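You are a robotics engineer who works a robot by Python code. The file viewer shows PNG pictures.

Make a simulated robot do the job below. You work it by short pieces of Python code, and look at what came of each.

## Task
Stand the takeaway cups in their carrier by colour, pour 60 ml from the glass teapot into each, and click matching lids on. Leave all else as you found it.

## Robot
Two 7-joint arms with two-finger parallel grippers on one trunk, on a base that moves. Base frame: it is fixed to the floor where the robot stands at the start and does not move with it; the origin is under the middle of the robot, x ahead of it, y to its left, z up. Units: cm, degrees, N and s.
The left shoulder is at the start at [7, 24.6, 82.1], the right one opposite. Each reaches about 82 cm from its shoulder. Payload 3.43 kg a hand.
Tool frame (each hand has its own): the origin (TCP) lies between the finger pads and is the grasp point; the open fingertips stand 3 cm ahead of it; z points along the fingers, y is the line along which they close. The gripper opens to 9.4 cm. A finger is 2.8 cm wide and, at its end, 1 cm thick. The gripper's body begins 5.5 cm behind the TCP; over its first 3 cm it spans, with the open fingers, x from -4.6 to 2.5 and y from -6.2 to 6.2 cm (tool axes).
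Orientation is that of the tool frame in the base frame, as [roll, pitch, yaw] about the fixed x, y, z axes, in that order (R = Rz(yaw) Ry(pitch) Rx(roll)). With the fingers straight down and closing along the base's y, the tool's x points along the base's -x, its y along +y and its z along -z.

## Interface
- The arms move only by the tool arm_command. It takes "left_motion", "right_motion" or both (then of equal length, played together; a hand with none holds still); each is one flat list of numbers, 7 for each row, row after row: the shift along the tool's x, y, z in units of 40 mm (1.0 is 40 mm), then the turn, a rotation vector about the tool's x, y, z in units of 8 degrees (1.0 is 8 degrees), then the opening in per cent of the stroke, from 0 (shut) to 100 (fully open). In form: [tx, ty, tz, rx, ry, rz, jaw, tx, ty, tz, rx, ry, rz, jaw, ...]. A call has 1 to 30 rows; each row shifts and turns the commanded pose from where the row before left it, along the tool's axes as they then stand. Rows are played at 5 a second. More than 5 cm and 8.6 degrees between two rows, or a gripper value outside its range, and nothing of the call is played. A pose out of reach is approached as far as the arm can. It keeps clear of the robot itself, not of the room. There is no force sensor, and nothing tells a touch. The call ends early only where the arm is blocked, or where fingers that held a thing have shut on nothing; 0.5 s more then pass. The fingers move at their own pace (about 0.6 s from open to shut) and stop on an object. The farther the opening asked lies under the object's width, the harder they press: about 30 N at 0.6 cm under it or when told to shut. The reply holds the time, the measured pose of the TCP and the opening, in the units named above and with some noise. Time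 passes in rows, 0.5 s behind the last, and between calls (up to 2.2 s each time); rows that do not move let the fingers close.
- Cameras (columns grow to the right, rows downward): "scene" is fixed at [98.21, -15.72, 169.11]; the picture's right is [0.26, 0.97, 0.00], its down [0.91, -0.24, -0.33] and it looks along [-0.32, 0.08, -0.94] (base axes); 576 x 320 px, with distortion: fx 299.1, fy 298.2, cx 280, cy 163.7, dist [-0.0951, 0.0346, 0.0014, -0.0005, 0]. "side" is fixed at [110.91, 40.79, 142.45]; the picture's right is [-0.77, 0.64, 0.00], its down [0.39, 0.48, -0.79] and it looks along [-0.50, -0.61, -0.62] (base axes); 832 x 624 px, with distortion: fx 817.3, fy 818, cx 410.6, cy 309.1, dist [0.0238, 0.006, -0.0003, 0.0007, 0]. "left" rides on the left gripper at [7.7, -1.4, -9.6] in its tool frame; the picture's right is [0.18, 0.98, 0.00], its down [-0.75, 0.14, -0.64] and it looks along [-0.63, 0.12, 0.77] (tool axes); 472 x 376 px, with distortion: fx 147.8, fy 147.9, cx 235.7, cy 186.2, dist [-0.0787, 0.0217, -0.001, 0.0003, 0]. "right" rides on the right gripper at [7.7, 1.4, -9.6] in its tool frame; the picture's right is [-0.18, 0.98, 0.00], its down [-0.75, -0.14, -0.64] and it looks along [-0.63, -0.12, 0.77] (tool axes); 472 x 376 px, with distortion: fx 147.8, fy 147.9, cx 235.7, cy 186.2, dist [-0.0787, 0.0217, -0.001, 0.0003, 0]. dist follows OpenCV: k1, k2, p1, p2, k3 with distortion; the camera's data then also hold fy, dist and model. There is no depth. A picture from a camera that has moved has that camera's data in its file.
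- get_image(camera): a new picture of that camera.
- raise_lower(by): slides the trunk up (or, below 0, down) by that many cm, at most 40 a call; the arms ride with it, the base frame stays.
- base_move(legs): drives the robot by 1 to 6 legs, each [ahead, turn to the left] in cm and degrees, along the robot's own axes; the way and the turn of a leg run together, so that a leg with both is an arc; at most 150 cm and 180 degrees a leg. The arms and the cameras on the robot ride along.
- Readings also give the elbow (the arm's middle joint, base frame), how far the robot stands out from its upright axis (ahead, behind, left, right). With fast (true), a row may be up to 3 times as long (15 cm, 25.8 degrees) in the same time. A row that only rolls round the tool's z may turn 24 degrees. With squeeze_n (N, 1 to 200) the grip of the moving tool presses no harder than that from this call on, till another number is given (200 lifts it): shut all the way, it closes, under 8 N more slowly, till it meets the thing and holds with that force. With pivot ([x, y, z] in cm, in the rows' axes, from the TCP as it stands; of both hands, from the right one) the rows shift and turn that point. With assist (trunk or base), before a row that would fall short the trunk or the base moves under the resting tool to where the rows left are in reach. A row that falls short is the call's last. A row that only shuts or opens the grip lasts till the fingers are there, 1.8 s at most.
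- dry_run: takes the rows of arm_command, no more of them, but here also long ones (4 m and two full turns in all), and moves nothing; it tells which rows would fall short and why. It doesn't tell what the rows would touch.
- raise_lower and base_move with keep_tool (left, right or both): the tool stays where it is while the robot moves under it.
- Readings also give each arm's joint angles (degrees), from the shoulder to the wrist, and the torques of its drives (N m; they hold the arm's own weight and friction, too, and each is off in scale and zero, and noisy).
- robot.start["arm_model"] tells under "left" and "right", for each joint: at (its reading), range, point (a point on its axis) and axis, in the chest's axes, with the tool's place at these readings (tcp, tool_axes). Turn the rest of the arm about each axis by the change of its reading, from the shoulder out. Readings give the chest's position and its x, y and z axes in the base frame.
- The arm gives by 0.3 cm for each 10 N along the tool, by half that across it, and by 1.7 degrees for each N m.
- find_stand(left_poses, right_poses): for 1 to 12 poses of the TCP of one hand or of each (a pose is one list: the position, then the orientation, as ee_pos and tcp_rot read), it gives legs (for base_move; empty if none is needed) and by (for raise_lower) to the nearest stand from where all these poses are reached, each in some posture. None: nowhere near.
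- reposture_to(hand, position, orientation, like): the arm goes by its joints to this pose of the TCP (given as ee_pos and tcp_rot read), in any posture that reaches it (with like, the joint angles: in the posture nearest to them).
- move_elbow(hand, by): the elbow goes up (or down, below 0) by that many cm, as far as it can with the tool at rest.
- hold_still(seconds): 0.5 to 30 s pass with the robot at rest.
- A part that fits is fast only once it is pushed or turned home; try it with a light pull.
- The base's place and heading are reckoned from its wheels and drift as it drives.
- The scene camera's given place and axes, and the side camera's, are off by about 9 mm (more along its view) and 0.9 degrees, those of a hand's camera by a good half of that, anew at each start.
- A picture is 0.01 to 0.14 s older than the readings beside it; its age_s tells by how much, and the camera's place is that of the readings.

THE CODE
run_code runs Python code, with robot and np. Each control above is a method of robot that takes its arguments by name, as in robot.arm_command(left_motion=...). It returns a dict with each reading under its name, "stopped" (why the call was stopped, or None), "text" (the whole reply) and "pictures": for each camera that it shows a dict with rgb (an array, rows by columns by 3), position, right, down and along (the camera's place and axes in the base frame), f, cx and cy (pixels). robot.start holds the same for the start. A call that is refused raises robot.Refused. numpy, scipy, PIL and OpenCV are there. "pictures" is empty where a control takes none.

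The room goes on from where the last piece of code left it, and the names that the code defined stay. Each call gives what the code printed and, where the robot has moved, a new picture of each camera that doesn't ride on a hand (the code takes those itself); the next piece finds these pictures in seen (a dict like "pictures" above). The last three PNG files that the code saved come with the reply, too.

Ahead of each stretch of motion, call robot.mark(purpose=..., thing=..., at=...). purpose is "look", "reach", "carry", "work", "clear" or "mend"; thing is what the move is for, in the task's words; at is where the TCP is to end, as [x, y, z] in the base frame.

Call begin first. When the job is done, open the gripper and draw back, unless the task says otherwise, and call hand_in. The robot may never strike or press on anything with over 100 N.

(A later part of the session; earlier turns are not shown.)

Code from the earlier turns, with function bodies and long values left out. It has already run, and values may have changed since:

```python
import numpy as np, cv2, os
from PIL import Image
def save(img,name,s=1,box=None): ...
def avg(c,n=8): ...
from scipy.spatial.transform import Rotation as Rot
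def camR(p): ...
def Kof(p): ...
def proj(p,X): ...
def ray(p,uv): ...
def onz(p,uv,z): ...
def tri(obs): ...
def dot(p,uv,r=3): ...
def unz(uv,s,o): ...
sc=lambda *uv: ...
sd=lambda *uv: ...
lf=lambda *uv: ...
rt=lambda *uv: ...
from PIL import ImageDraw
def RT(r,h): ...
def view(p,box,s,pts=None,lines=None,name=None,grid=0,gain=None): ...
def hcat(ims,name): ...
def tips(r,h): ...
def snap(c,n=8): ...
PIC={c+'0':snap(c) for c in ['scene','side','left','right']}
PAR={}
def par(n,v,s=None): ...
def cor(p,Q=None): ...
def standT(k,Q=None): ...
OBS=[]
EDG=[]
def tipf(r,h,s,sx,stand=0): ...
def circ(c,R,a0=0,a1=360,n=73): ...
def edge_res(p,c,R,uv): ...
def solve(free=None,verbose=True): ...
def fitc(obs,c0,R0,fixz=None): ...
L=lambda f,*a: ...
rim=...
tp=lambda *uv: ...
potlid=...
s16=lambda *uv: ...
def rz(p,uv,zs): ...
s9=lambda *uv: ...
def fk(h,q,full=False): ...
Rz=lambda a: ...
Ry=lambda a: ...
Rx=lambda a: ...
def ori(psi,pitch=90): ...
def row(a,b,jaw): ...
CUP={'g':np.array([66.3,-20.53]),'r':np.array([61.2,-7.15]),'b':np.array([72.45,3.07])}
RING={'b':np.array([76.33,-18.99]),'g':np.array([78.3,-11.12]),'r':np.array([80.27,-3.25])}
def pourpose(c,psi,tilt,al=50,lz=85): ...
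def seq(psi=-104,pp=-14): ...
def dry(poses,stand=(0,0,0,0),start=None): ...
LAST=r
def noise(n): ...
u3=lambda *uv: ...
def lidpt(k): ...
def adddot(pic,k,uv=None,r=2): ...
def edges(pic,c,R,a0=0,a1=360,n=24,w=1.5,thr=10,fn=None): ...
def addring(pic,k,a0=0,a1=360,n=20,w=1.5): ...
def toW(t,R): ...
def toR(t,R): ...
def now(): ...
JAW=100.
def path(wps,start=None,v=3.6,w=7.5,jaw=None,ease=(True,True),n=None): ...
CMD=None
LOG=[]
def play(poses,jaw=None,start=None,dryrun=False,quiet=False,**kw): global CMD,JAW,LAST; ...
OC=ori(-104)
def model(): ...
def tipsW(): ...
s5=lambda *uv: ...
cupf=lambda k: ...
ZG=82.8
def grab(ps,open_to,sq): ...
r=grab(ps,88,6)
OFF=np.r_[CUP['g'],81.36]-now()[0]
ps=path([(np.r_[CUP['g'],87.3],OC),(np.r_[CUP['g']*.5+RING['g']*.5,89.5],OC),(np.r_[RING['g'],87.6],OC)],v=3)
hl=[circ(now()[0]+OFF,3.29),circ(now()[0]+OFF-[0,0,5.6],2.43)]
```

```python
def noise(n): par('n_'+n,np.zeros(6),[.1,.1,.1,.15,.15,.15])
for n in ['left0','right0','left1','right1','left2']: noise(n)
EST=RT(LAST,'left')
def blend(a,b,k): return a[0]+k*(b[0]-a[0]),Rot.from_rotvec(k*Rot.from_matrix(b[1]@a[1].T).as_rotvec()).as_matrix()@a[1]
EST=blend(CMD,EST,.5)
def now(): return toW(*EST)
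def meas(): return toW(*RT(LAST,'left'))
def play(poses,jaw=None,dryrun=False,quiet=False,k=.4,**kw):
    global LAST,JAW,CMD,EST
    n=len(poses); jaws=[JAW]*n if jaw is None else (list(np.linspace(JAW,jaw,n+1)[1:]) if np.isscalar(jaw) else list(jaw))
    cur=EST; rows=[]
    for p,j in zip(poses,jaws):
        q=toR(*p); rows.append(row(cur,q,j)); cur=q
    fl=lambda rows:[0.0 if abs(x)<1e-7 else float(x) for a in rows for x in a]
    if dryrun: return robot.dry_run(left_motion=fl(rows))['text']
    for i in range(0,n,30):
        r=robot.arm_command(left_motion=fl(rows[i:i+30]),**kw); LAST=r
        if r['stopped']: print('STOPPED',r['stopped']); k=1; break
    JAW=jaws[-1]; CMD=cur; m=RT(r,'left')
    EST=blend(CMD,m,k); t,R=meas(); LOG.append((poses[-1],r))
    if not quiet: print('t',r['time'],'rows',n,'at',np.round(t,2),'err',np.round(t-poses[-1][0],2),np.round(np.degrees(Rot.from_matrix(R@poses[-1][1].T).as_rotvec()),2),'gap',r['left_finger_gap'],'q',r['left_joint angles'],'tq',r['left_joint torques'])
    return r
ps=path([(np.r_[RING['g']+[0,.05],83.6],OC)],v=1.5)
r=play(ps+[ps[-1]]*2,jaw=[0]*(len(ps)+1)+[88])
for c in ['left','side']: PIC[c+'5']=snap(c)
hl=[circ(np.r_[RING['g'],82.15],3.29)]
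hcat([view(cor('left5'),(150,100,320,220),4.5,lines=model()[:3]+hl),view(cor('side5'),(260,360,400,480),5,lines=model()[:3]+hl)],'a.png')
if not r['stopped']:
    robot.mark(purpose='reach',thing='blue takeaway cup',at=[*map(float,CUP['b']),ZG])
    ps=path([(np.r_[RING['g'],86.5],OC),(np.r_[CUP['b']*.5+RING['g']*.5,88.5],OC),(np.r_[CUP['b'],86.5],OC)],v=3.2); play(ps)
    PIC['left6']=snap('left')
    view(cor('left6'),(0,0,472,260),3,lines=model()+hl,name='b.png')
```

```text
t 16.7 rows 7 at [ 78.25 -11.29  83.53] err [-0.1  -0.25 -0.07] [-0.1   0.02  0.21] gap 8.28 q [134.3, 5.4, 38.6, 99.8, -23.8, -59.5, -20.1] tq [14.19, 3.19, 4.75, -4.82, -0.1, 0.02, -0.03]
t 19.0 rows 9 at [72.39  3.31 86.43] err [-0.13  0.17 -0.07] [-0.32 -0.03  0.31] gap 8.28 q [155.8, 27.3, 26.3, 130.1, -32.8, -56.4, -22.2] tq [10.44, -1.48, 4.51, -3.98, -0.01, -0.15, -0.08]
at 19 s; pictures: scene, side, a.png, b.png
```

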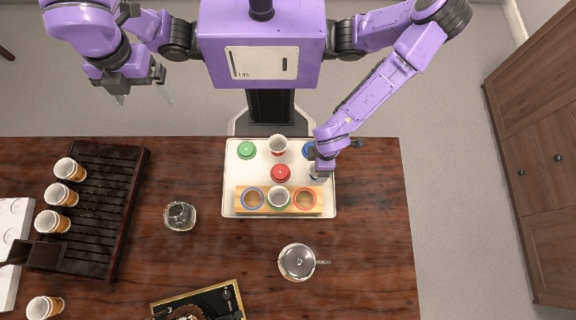

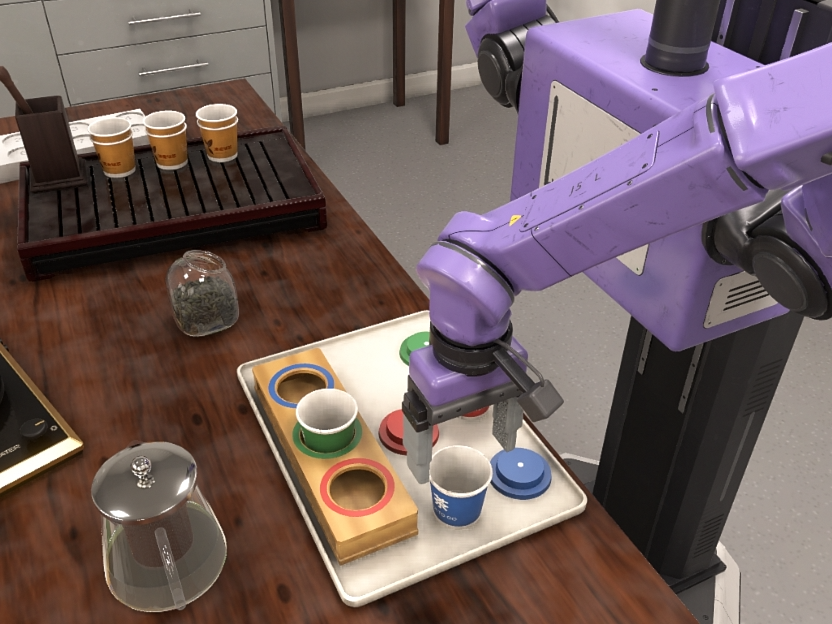

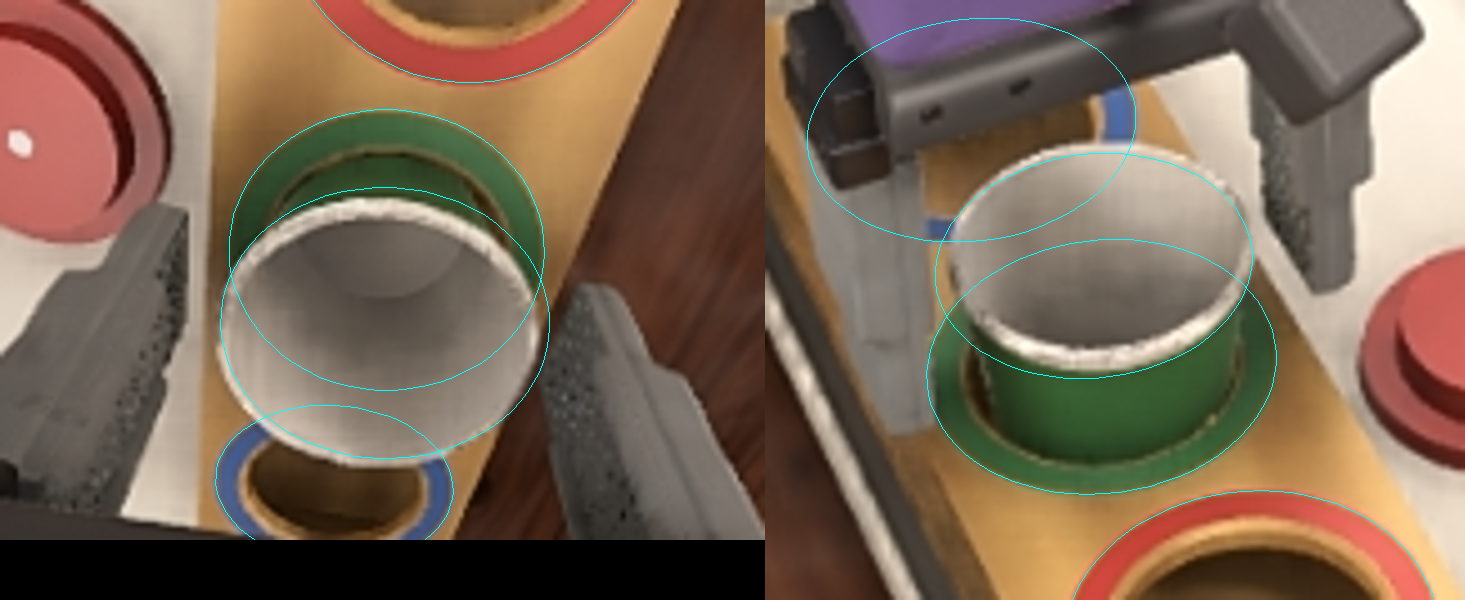

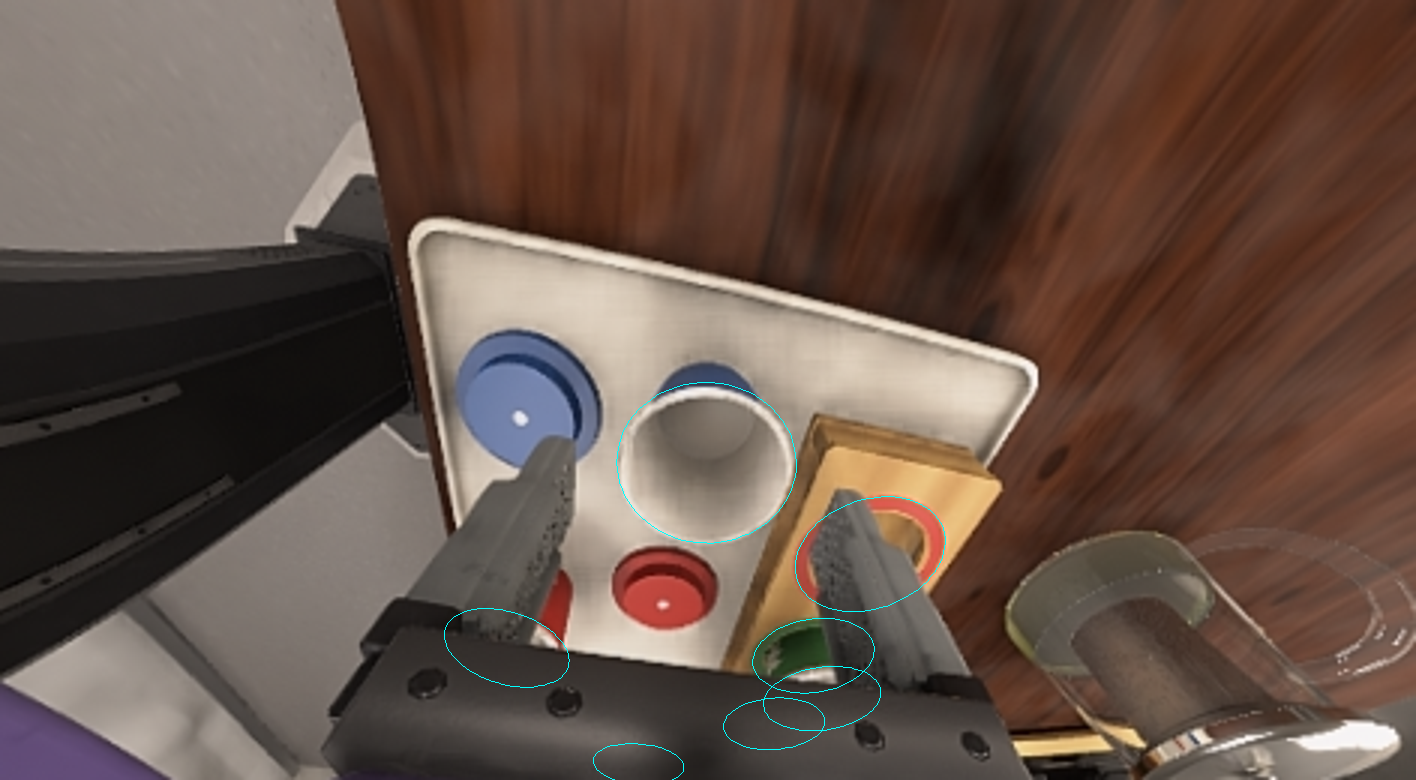

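```python
for c in ['scene','side']: PIC[c+'6']=snap(c)
for n in ['left4','left5','left6','left3']: noise(n)
OBS.append(('left4',lidpt('r'),dot(PIC['left4'],u3(501,363),4),.3));OBS.append(('left4',lidpt('g'),dot(PIC['left4'],u3(384,538),3),.3))
addring('left4','r',w=3.5); addring('left4','g',10,140,10,w=3.5)
adddot('left6','b',r=4);adddot('left6','r',r=3); addring('left6','r',-20,100,8,w=2)
adddot('left5','r',r=5); addring('left5','g',20,130,10,w=2.5); addring('left5','r',w=3)
adddot('left3','g',r=5); addring('left3','b',w=3)
par('in_g',RING['g'],1);par('zin',82.3,1)
inf=lambda k:(lambda Q:(np.r_[Q['in_'+k],Q['zin']],Q['Rrim'][0]))
def addrim(pic,k,a0=0,a1=360,n=20,w=2.5):
    f=inf(k); e=edges(pic,*f(PAR),a0,a1,n,w,fn=(-.3,-.3,-1) if k!='b' else (-.5,-.5,-.6),thr=25)
    if len(e): EDG.append((pic,f,e,.5)); print(pic,k,len(e),end='; ')
addrim('side6','g');addrim('scene6','g',w=1.5);addrim('left5','g',30,120,8,w=3.5);addrim('left5','g',210,300,8,w=3.5)
solve()
HD=np.array([np.cos(np.radians(75.5)),np.sin(np.radians(75.5)),0]); HN=np.array([HD[1],-HD[0],0])
print('potlid',fitc(potlid,np.array([97.8,-10.4,85]),4.5)); PC=fitc(potlid,np.array([97.8,-10.4,85]),4.5)[0][:2]
def rect(p,o,e1,e2,xr,yr,s=50,gain=None,grid=True):
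    xs=np.arange(xr[0],xr[1],1/s); ys=np.arange(yr[1],yr[0],-1/s); X,Y=np.meshgrid(xs,ys)
    uv=proj(p,o+X.reshape(-1,1)*e1+Y.reshape(-1,1)*e2).reshape(*X.shape,2).astype(np.float32)
    a=cv2.remap(p['rgb'],uv[...,0],uv[...,1],cv2.INTER_CUBIC)
    if gain: a=np.clip((a.astype(float)-gain[0])*255/(gain[1]-gain[0]),0,255).astype(np.uint8)
    im=Image.fromarray(a); d=ImageDraw.Draw(im)
    if grid:
        for x in range(int(np.ceil(xr[0])),int(xr[1])+1):
            d.text(((x-xr[0])*s+2,2),str(x),fill=(255,255,0))
            for y in range(int(np.ceil(yr[0])),int(yr[1])+1):
                q=((x-xr[0])*s,(yr[1]-y)*s); d.ellipse([q[0]-1,q[1]-1,q[0]+1,q[1]+1],fill=(0,255,255))
        for y in range(int(np.ceil(yr[0])),int(yr[1])+1): d.text((2,(yr[1]-y)*s+2),str(y),fill=(255,255,0))
    return im
EZ=np.array([0,0,1.])
rect(cor('left6'),np.r_[PC,0],HD,EZ,(-8,11),(73,90),60,(20,170)).save('a.png')
rect(cor('left5'),np.r_[PC,0],HD,EZ,(-9,10),(73,90),60,(10,170)).save('b.png')
view(cor('side6'),(270,365,390,475),8,lines=model()[:3]+[circ(*inf('g')(PAR))],name='c.png')
```

```text
left4 r 17 1.93; left4 g 10 0.55; left6 b [172.998 138.981] [1.085 0.333]
left6 r [220.525 201.111] [0.925 0.356]
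left6 r 8 0.38; left5 r [154.016 131.335] [ 0.009 -0.168]
left5 g 10 0.12; left5 r 17 0.52; left3 g [162.158 131.111] [-0.08  -0.484]
left3 b 20 1.36; side6 g 20; scene6 g 20; left5 g 8; left5 g 8; cost 73.27721149421683 661
c_scene [-0.17 -0.17 -0.19  0.    0.02  1.03] +- [0.4  0.39 0.26 0.24 0.24 0.22]
c_side [ 0.01 -0.2  -0.38 -0.42 -0.72 -0.05] +- [0.25 0.18 0.19 0.11 0.15 0.12]
c_left [ 0.17 -0.03 -0.01 -0.22 -0.08  0.74] +- [0.07 0.07 0.09 0.13 0.14 0.13]
c_right [ 0.21  0.13  0.9   0.22 -0.19 -0.01] +- [0.11 0.11 0.13 0.17 0.18 0.18]
fw [1.31] +- [0.03]
zl [76.93] +- [0.08]
lid_g [ 58.83 -17.44] +- [0.08 0.08]
lid_r [69.38 -8.28] +- [0.09 0.08]
lid_b [64.2  3.9] +- [0.09 0.07]
zc [79.19] +- [0.08]
c1 [ 71.13 -22.96] +- [0.14 0.16]
c2 [ 78.99 -25.15] +- [0.14 0.16]
c3 [85.72  0.9 ] +- [0.13 0.13]
c4 [77.65  3.  ] +- [0.13 0.12]
knob [ 97.88 -10.27  88.79] +- [0.14 0.18 0.19]
s1 [ 0.26 -0.06  0.36] +- [0.11 0.13 0.18]
ring_b [ 76.41 -18.91] +- [0.1 0.1]
ring_g [ 78.38 -11.05] +- [0.09 0.1 ]
ring_r [80.36 -3.18] +- [0.1 0.1]
Rr [3.7] +- [0.01]
Rrim [3.27] +- [0.01]
zrim [81.37] +- [0.08]
cup_r [61.26 -7.12] +- [0.09 0.08]
cup_g [ 66.39 -20.55] +- [0.09 0.1 ]
cup_b [72.54  3.19] +- [0.1  0.09]
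in_g [ 78.24 -11.08] +- [0.1 0.1]
zin [82.38] +- [0.09]
potlid (array([ 97.91, -10.26,   4.45,  87.09]), np.float64(0.48))
at 19 s; pictures: a.png, b.png, c.png
```

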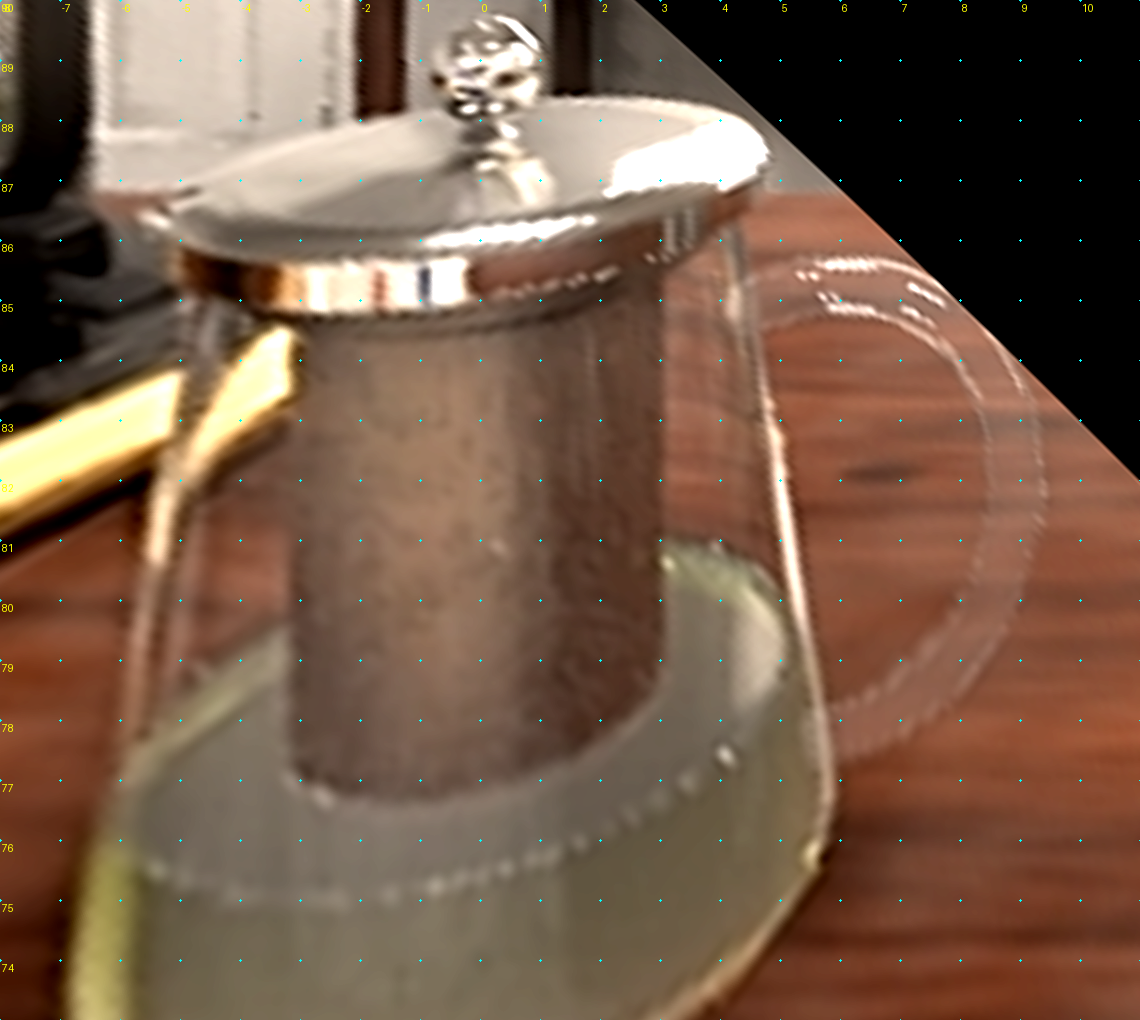

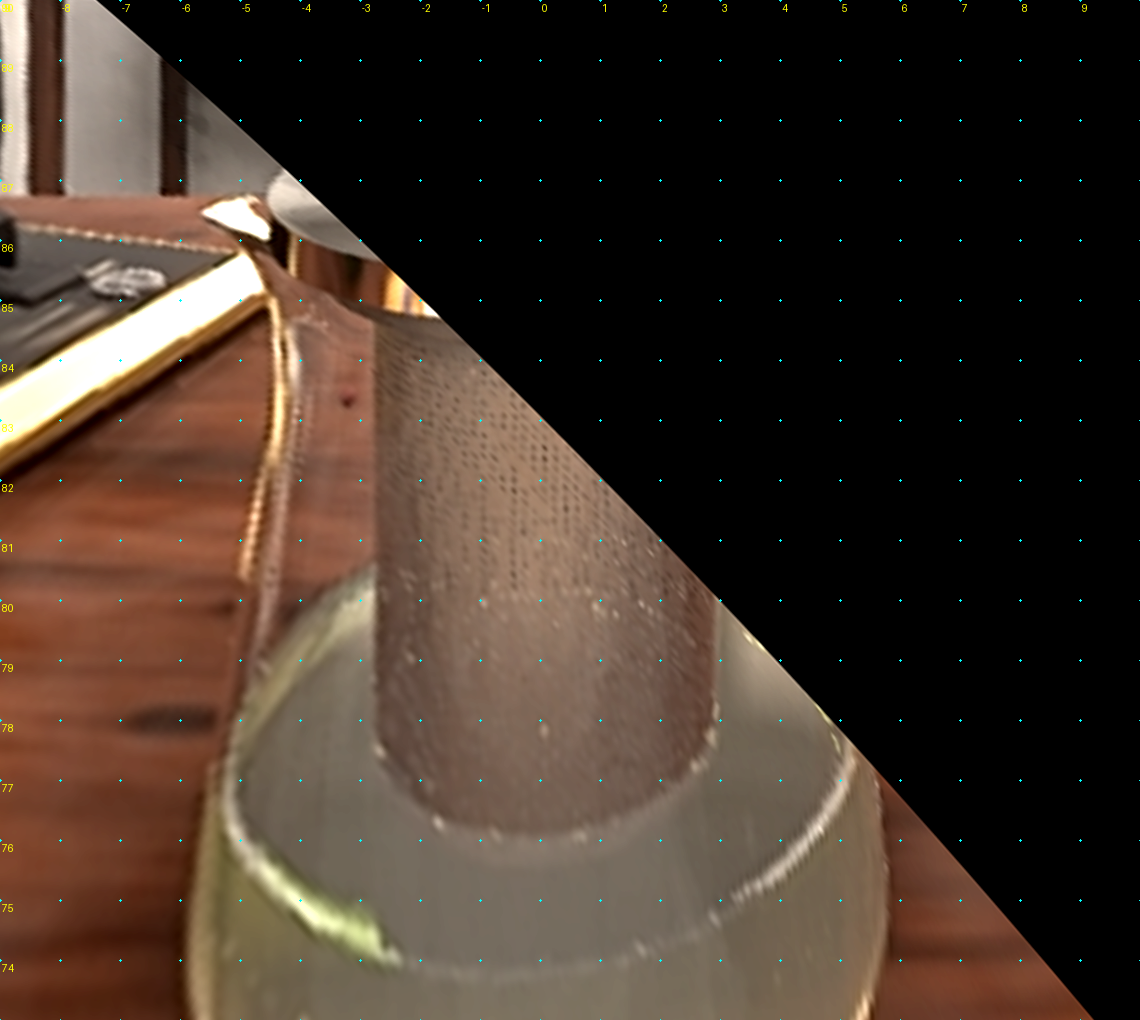

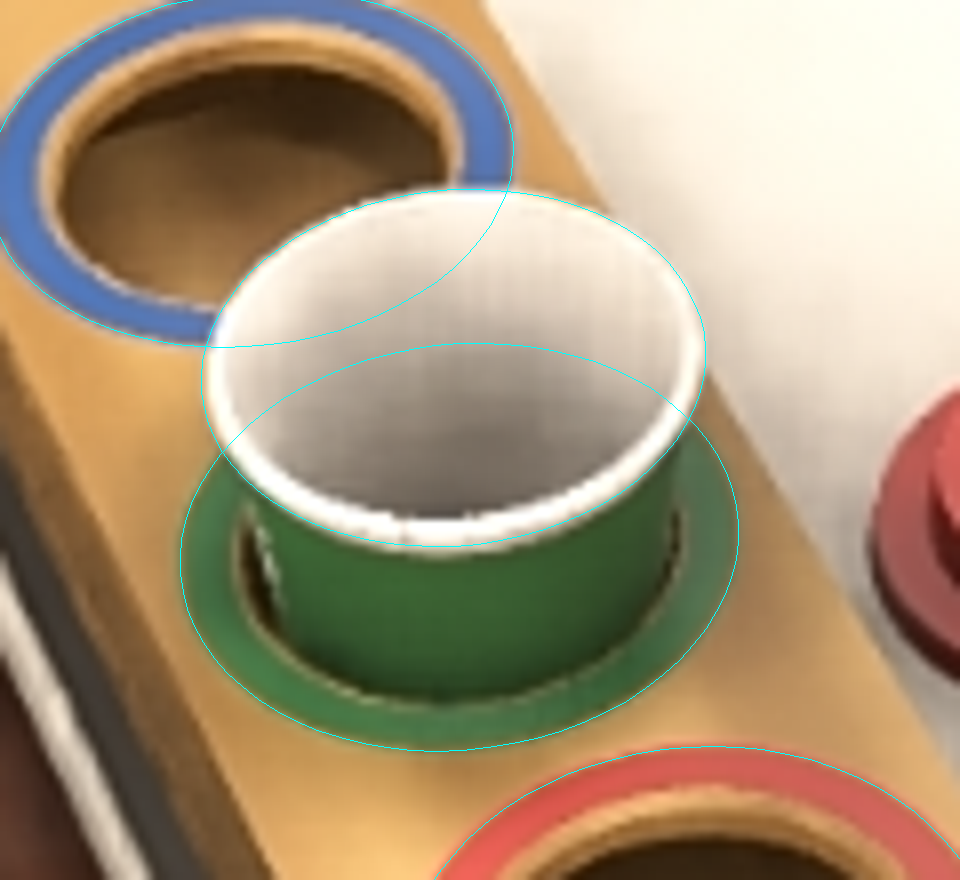

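```python
for k in 'rgb': CUP[k]=PAR['cup_'+k].copy(); RING[k]=PAR['ring_'+k].copy()
ps=path([(np.r_[CUP['b'],ZG],OC)],v=2.2); r=grab(ps,88,6)
PIC['left7']=snap('left')
if 5.4<r['left_finger_gap']<6.9 and not r['stopped']:
    robot.mark(purpose='carry',thing='blue takeaway cup',at=[*map(float,RING['b']),83.7])
    a,b=CUP['b'],RING['b']
    ps=path([(np.r_[a,87.5],OC),(np.r_[a*.7+b*.3,91.3],OC),(np.r_[a*.08+b*.92,91.2],OC),(np.r_[b,89.5],OC),(np.r_[b,87.5],OC)],v=3); play(ps)
for c in ['left','side']: PIC[c+'8']=snap(c)
hl=[circ(now()[0]+[0,0,-1.45],3.29),circ(now()[0]-[0,0,7.4],2.38)]
hcat([view(cor('left8'),(150,80,320,220),4.5,lines=model()[:3]+hl),view(cor('side8'),(235,280,375,420),5,lines=model()[:3]+hl)],'a.png')
```

```text
t 22.0 rows 5 at [72.46  3.23 82.91] err [-0.08  0.04  0.11] [-0.22 -0.05  0.16] gap 6.09 q [150.1, 24.7, 25.2, 129.9, -39.4, -49.8, -20.7] tq [10.31, -0.89, 4.63, -3.58, 0.02, -0.08, -0.09]
t 25.2 rows 13 at [ 76.38 -18.98  87.35] err [-0.03 -0.07 -0.15] [ 0.22  0.05 -0.24] gap 5.85 q [134.2, -4.9, 44.9, 87.6, -14.0, -69.3, -15.4] tq [13.42, 4.49, 4.22, -5.65, 0.02, -0.12, -0.11]
at 25 s; pictures: scene, side, a.png
```

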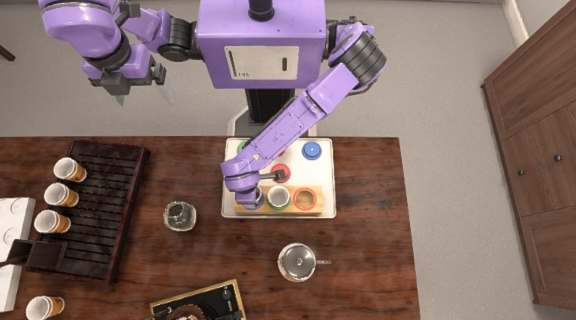

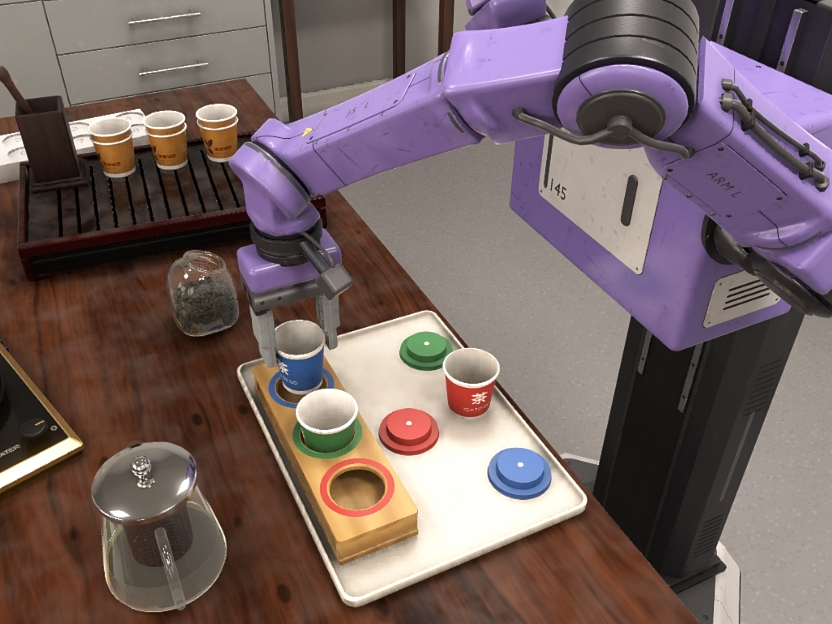

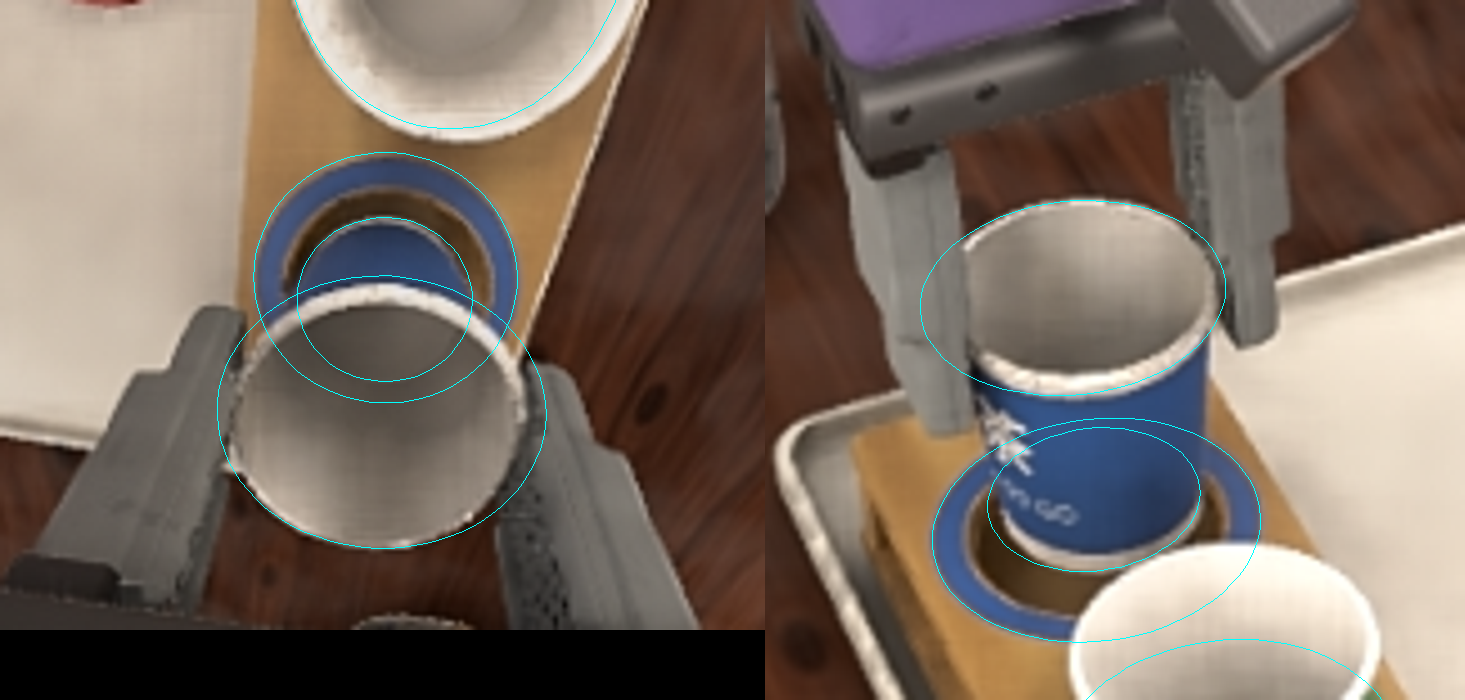

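```python
U=np.array([np.cos(np.radians(-14.1)),np.sin(np.radians(-14.1))]); V=np.array([-U[1],U[0]])
ps=path([(np.r_[RING['b']+.07*U,83.75],OC)],v=1.5)
r=play(ps+[ps[-1]]*2,jaw=[0]*(len(ps)+1)+[88])
PIC['left9']=snap('left')
assert not r['stopped']
robot.mark(purpose='reach',thing='red takeaway cup',at=[*map(float,CUP['r']),ZG])
a,b=RING['b'],CUP['r']
ps=path([(np.r_[a,86.6],OC),(np.r_[a*.6+b*.4,88.3],OC),(np.r_[b,86.2],OC),(np.r_[b,ZG],OC)],v=3); print(play(ps,dryrun=True))
r=grab(ps,88,6); PIC['left10']=snap('left')
if 5.4<r['left_finger_gap']<6.6 and not r['stopped']:
    robot.mark(purpose='carry',thing='red takeaway cup',at=[*map(float,RING['r']),83.7])
    a,b=CUP['r'],RING['r']
    ps=path([(np.r_[a,87],OC),(np.r_[a*.55+b*.45+2.5*V,90.2],OC),(np.r_[b-2.5*U,90],OC),(np.r_[b+.07*U,87.6],OC)],v=3); play(ps)
for c in ['left','side']: PIC[c+'11']=snap(c)
hl=[circ(now()[0]+[0,0,-1.45],3.29),circ(now()[0]-[0,0,7.4],2.38)]
hcat([view(cor('left11'),(150,80,320,220),4.5,lines=model()[:3]+hl),view(cor('side11'),(285,385,425,525),5,lines=model()[:3]+hl)],'a.png')
```

```text
t 26.8 rows 7 at [ 76.33 -18.91  83.69] err [-0.15  0.02 -0.06] [ 0.24  0.15 -0.24] gap 8.27 q [130.7, -6.8, 42.8, 87.5, -16.7, -64.3, -16.3] tq [14.11, 4.31, 4.44, -5.48, -0.03, -0.11, -0.09]
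every row is in reach
t 31.9 rows 13 at [61.22 -7.1  82.88] err [-0.04  0.02  0.08] [-0.24 -0.15  0.16] gap 5.91 q [153.8, 1.3, 44.7, 133.2, -26.2, -38.9, -7.2] tq [8.1, 4.34, 2.73, -4.19, -0.11, -0.04, -0.04]
t 34.7 rows 12 at [80.37 -3.15 87.63] err [-0.06  0.05  0.03] [0.24 0.15 0.06] gap 5.9 q [142.4, 18.0, 33.8, 106.5, -23.6, -65.1, -25.8] tq [13.52, 0.22, 4.91, -4.57, -0.13, 0.05, -0.05]
at 35 s; pictures: scene, side, a.png
```

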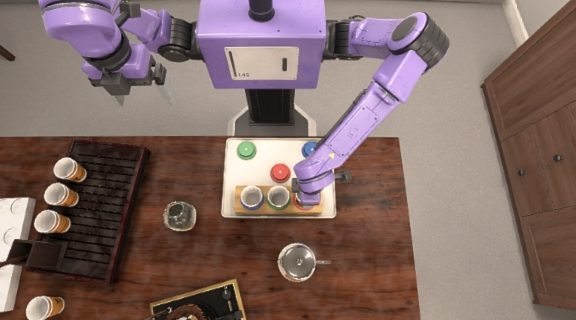

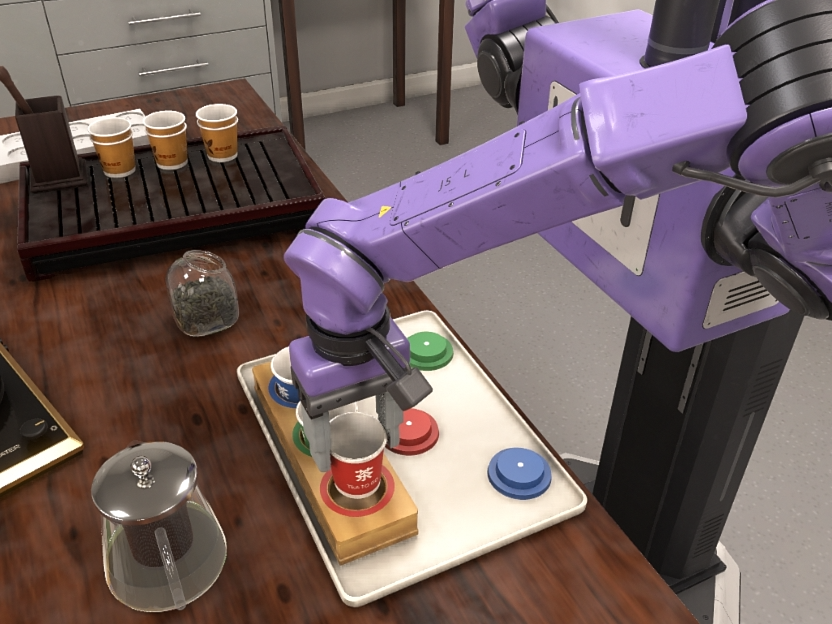

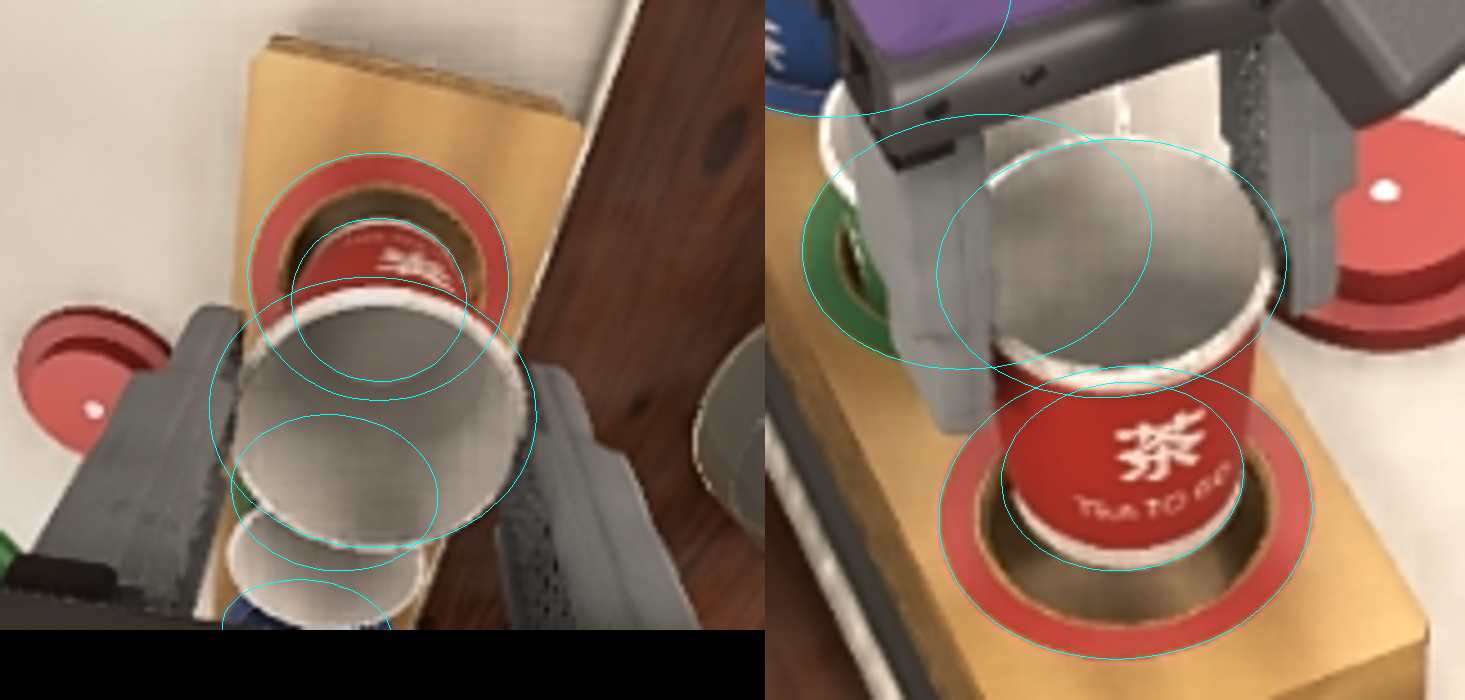

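```python
ps=path([(np.r_[RING['r']+.07*U,83.75],OC)],v=1.5)
r=play(ps+[ps[-1]]*2,jaw=[0]*(len(ps)+1)+[88])
PIC['left12']=snap('left')
assert not r['stopped']
AL=52
def G_(): return (np.r_[PC,80.15]+8.6*HD,ori(np.degrees(np.arctan2(HD[1],HD[0]))-180,AL))
G=G_(); pre=(G[0]-7*G[1][:,2],G[1])
robot.mark(purpose='reach',thing='glass teapot',at=[*map(float,G[0])])
ps=path([(np.r_[RING['r'],87],OC),(np.r_[RING['r']+7*U+6*V,89.5],ori(-104,75)),pre],v=3.2); d=play(ps,dryrun=True); print(d)
assert 'every row' in d
play(ps,jaw=[88]*4+list(np.linspace(88,45,len(ps)-4)))
for c in ['left','side','scene']: PIC[c+'13']=snap(c)
HC=np.array([(4.5,85),(6.2,85.25),(7.8,84.5),(8.7,83),(8.9,81.7),(8.5,79.9),(7.3,78.4),(5.8,77.7)])
def hline(): return np.array([np.r_[PC,z]+R*HD for R,z in HC])
view(cor('left13'),(0,0,472,260),3,lines=model()[:3]+[hline(),circ(np.r_[PC,76],5.65)],name='a.png')
rect(cor('left12'),np.r_[PC,0],HD,EZ,(-8,11),(70,90),50,(10,170)).save('b.png')
```

```text
t 36.6 rows 7 at [80.33 -3.27 83.57] err [-0.1  -0.07 -0.18] [ 0.22 -0.36  0.06] gap 8.31 q [138.6, 16.0, 31.9, 107.1, -28.3, -58.2, -26.1] tq [13.84, 1.15, 5.16, -4.54, 0.0, -0.07, -0.08]
every row is in reach
t 39.9 rows 11 at [101.12   2.33  85.69] err [-0.03  0.09  0.02] [-0.12 -0.05  0.02] gap 5.02 q [102.5, 28.5, 50.6, 43.9, 8.0, -89.1, -67.0] tq [18.64, -1.5, 5.91, -3.49, 0.61, 0.17, -0.03]
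at 40 s; pictures: scene, side, a.png, b.png
```

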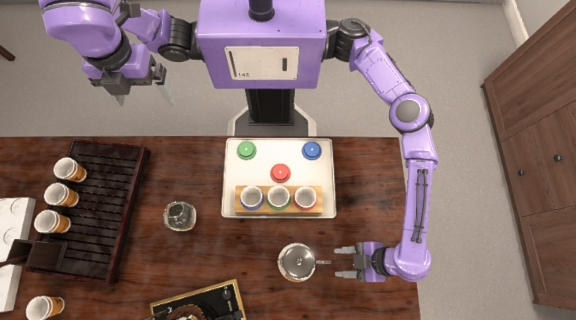

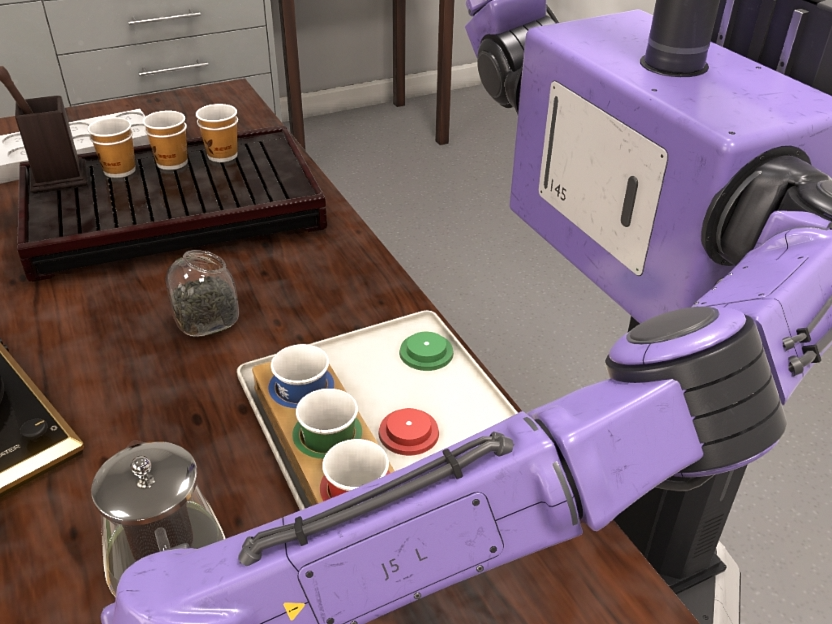

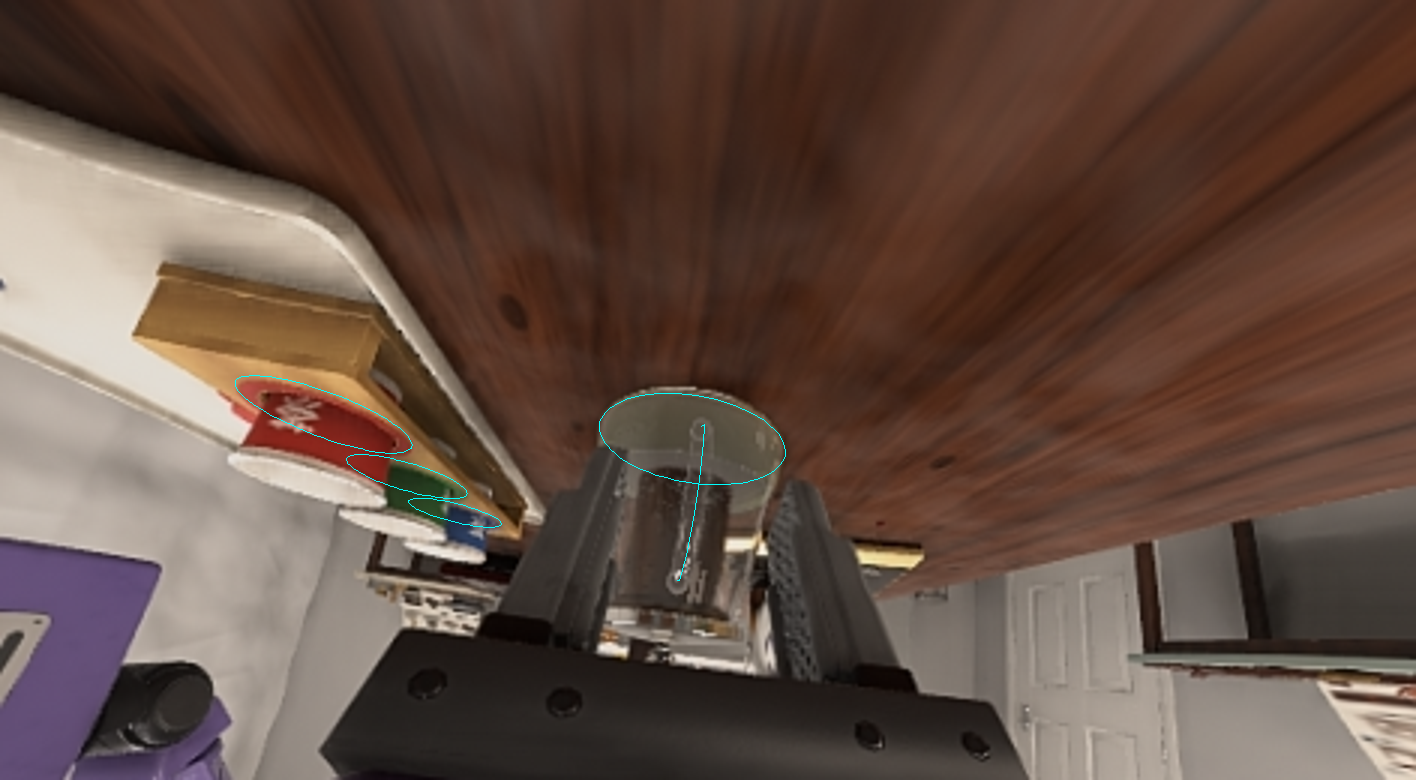

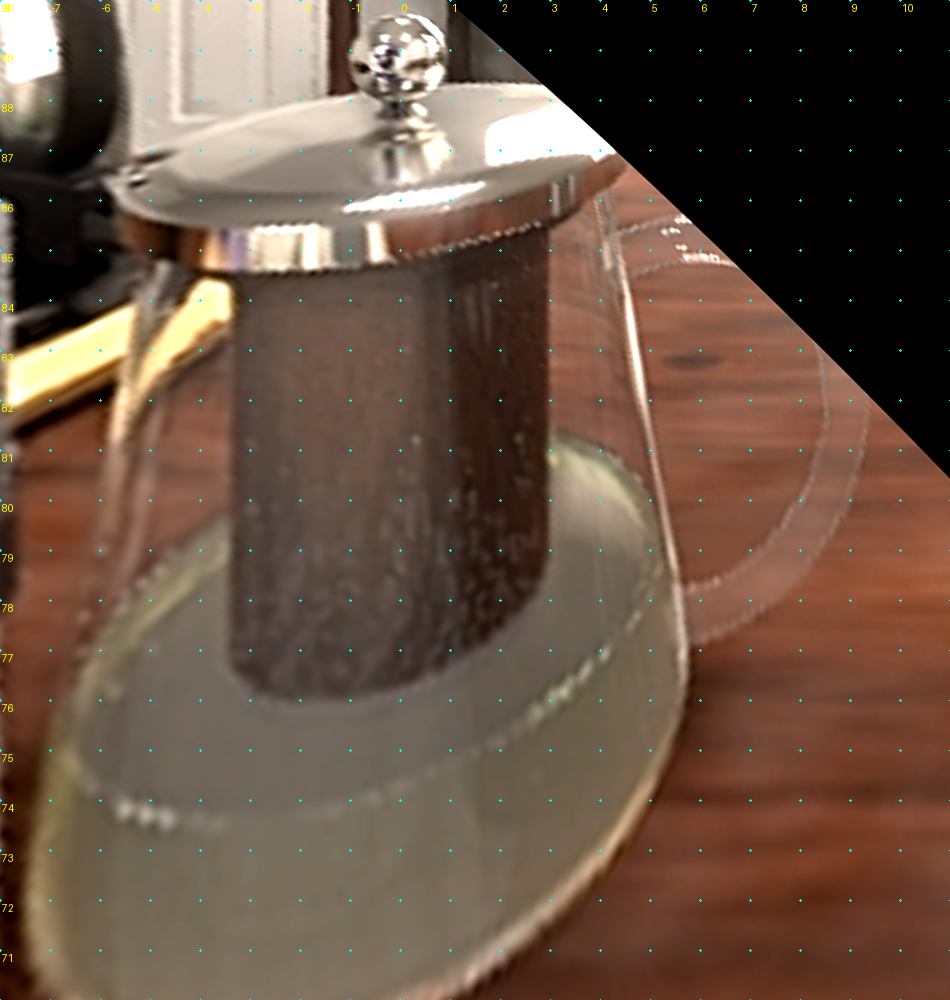

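```python
par('in_b',RING['b'],1);par('in_r',RING['r'],1)
addrim('side13','b',100,400);addrim('scene13','b',w=1.5);addrim('scene13','r',w=1.5);addrim('side13','r',150,360,14);addrim('scene13','g',w=1.5)
for n,k in [('left9','b'),('left12','r')]:
    noise(n); addring(n,k,20,130,10,w=3);addrim(n,k,30,120,8,w=3.5);addrim(n,k,200,230,3,w=3.5);addrim(n,k,285,310,3,w=3.5)
adddot('left12','r',r=4); adddot('left12','b',r=4); adddot('left9','g',r=4)
solve(verbose=False); print({k:PAR[k] for k in ['in_r','in_g','in_b','zin','ring_r','ring_g','ring_b','s1','zc','zl']})
def unrect(p,pts,x0,y1,s): return proj(cor(p),[np.r_[PC,y1-v/s]+HD*(x0+u/s) for u,v in pts])
tea=[('left12',unrect('left12',[(45,780),(140,818),(230,824),(400,790),(540,708),(600,655),(660,565)],-8,90,50)),('left6',unrect('left6',[(155,870),(320,902),(435,886),(550,855),(690,785),(728,755)],-8,90,60)),('left5',unrect('left5',[(235,830),(390,957),(500,975),(640,950),(770,885),(840,790)],-9,90,60)),('side0',L(tp,(330,825),(450,838),(600,808),(720,725)))]
print('tea',fitc(tea,np.r_[PC,78],5.2),PC)
print('knot',tri([(cor('scene0'),sc(790,737)),(cor('side0'),sd(160,895)),(cor('left13'),u3(512,312)),(cor('left6'),u3(1053,461))]))
# pot frame: x toward the spout, z up, origin on the axis at table height
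ZT=74.95
zs=np.arange(75.3,86.5,.1)+.05; Rin=np.interp(zs,[75.3,75.7,76.3,78.1,81.5,85,86.5],[4.9,5.25,5.4,5.2,4.7,4.1,4.0])
gx=np.arange(-5.5,5.5,.05)+.025; VX,VZ=np.meshgrid(gx,zs); VW=2*np.sqrt(np.clip(Rin[:,None]**2-VX**2,0,None))*.05*.1
print('V0',VW[VZ<78.1].sum(),'total',VW.sum())
def cap(t,lip=(5.5,86.5)):
    t=np.radians(t); return VW[(VZ-lip[1])*np.cos(t)-(VX-lip[0])*np.sin(t)<0].sum()
for t in range(40,95,5): print(t,round(cap(t)),round(cap(t,(4.0,86.5))),round(cap(t,(4.2,85))))
G=G_()
POT0=(np.r_[PC,ZT],Rz(np.degrees(np.arctan2(HD[1],HD[0]))-180))
REL=(POT0[1].T@(G[0]-POT0[0]),POT0[1].T@G[1])  # tool in pot frame
LIP=np.array([5.6,0,86.5-ZT])
def bylip(lip,psi,tilt):
    R=Rz(psi)@Ry(tilt); return (np.asarray(lip,float)+R@(REL[0]-LIP),R@REL[1])
IN={k:PAR['in_'+k].copy() for k in 'rgb'}
for psi in (-14,-30):
    s=[G,(G[0]+[0,0,9],G[1]),bylip([88,-5,92],-60,20)]
    for k in 'rgb': s+=[bylip(np.r_[IN[k]-U,87],psi,45),bylip(np.r_[IN[k]-U,85],psi,92)]
    print(psi,play(s,dryrun=True))
```

```text
side13 b 17; scene13 b 17; scene13 r 19; side13 r 13; scene13 g 18; left9 b 10 0.32; left9 b 8; left9 b 3; left9 b 3; left12 r 10 0.8; left12 r 8; left12 r 3; left12 r 3; left12 r [163.852 182.883] [-2.091  2.831]
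left12 b [66.669 91.928] [2.325 0.468]
left9 g [ 94.467 146.863] [-1.509 -0.204]
{'in_r': array([80.395, -3.284]), 'in_g': array([ 78.309, -11.033]), 'in_b': array([ 76.347, -18.936]), 'zin': array([82.418]), 'ring_r': array([80.414, -3.166]), 'ring_g': array([ 78.434, -11.027]), 'ring_b': array([ 76.461, -18.885]), 's1': array([ 0.315, -0.012,  0.304]), 'zc': array([79.184]), 'zl': array([76.913])}
tea (array([ 97.99, -10.22,   5.2 ,  78.65]), np.float64(0.78)) [ 97.91 -10.26]
knot (array([91.271, -0.337, 74.973]), [array([ 0.1, -0.1]), array([ 0.7, -0.5]), array([ 0.4, -0.8]), array([0.3, 0.6])])
V0 244.69693039764053 total 802.1696470697684
40 515 598 487
45 445 550 431
50 365 488 368
55 288 416 308
60 218 345 252
65 157 278 202
70 105 218 157
75 63 163 116
80 29 113 81
85 7 70 50
90 0 34 24
-14 every row is in reach
-30 left hand would fall short: row 9 (row 9: joint 6 at its end (1 is at the shoulder); short by 0.6 cm and 2.0 degrees; the last pose is in reach with the trunk moved by 5.0 cm; with assist the robot looks for a place from which the rows are in reach)
at 40 s; pictures: scene, side
```

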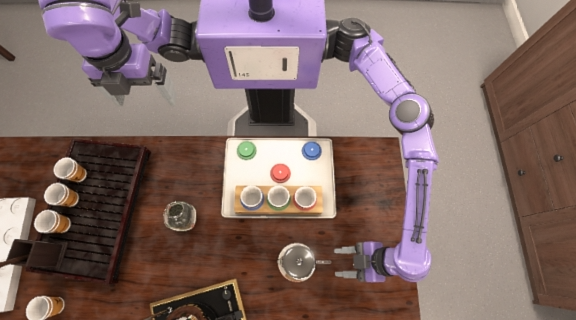

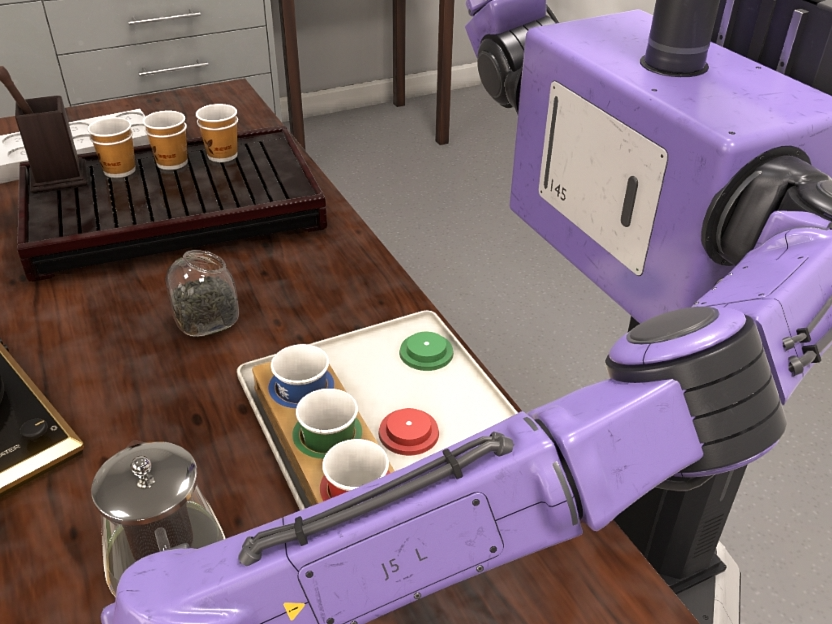

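```python
ps=path([G],v=2); r=grab(ps,32,200)
PIC['left14']=snap('left');PIC['scene14']=snap('scene'); GR=now(); print(GR[0]-G[0]); TQ14=r['left_joint torques']
if .3<r['left_finger_gap']<1.6 and not r['stopped']:
    robot.mark(purpose='carry',thing='glass teapot',at=[*map(float,bylip(np.r_[IN['r']-U,87],-14,45)[0])])
    ps=path([(G[0]+[0,0,4],G[1])],v=1.3); play(ps)
for c in ['left','side','scene']: PIC[c+'15']=snap(c)
hcat([view(PIC['left14'],(150,70,320,240),4.5,gain=(0,200)),view(PIC['left15'],(150,70,320,240),4.5,gain=(0,200))],'a.png')
hcat([view(PIC['scene14'],(260,225,370,300),7),view(PIC['scene15'],(260,225,370,300),7)],'b.png')
```

```text
t 42.0 rows 7 at [100.18  -1.98  80.1 ] err [ 0.12 -0.04 -0.05] [-0.08  0.1   0.04] gap 1.22 q [97.3, 24.2, 50.2, 44.3, 6.3, -80.4, -70.7] tq [19.56, -0.25, 5.78, -3.84, 0.47, 0.17, -0.03]
[ 0.048 -0.018 -0.02 ]
t 43.9 rows 6 at [100.22  -1.89  84.14] err [ 0.16  0.05 -0.01] [ 0.35  0.15 -0.08] gap 1.22 q [102.4, 25.3, 49.5, 46.9, 6.7, -83.0, -66.8] tq [22.23, -0.95, 8.44, -4.38, 1.69, 0.59, -0.13]
at 44 s; pictures: scene, side, a.png, b.png
```

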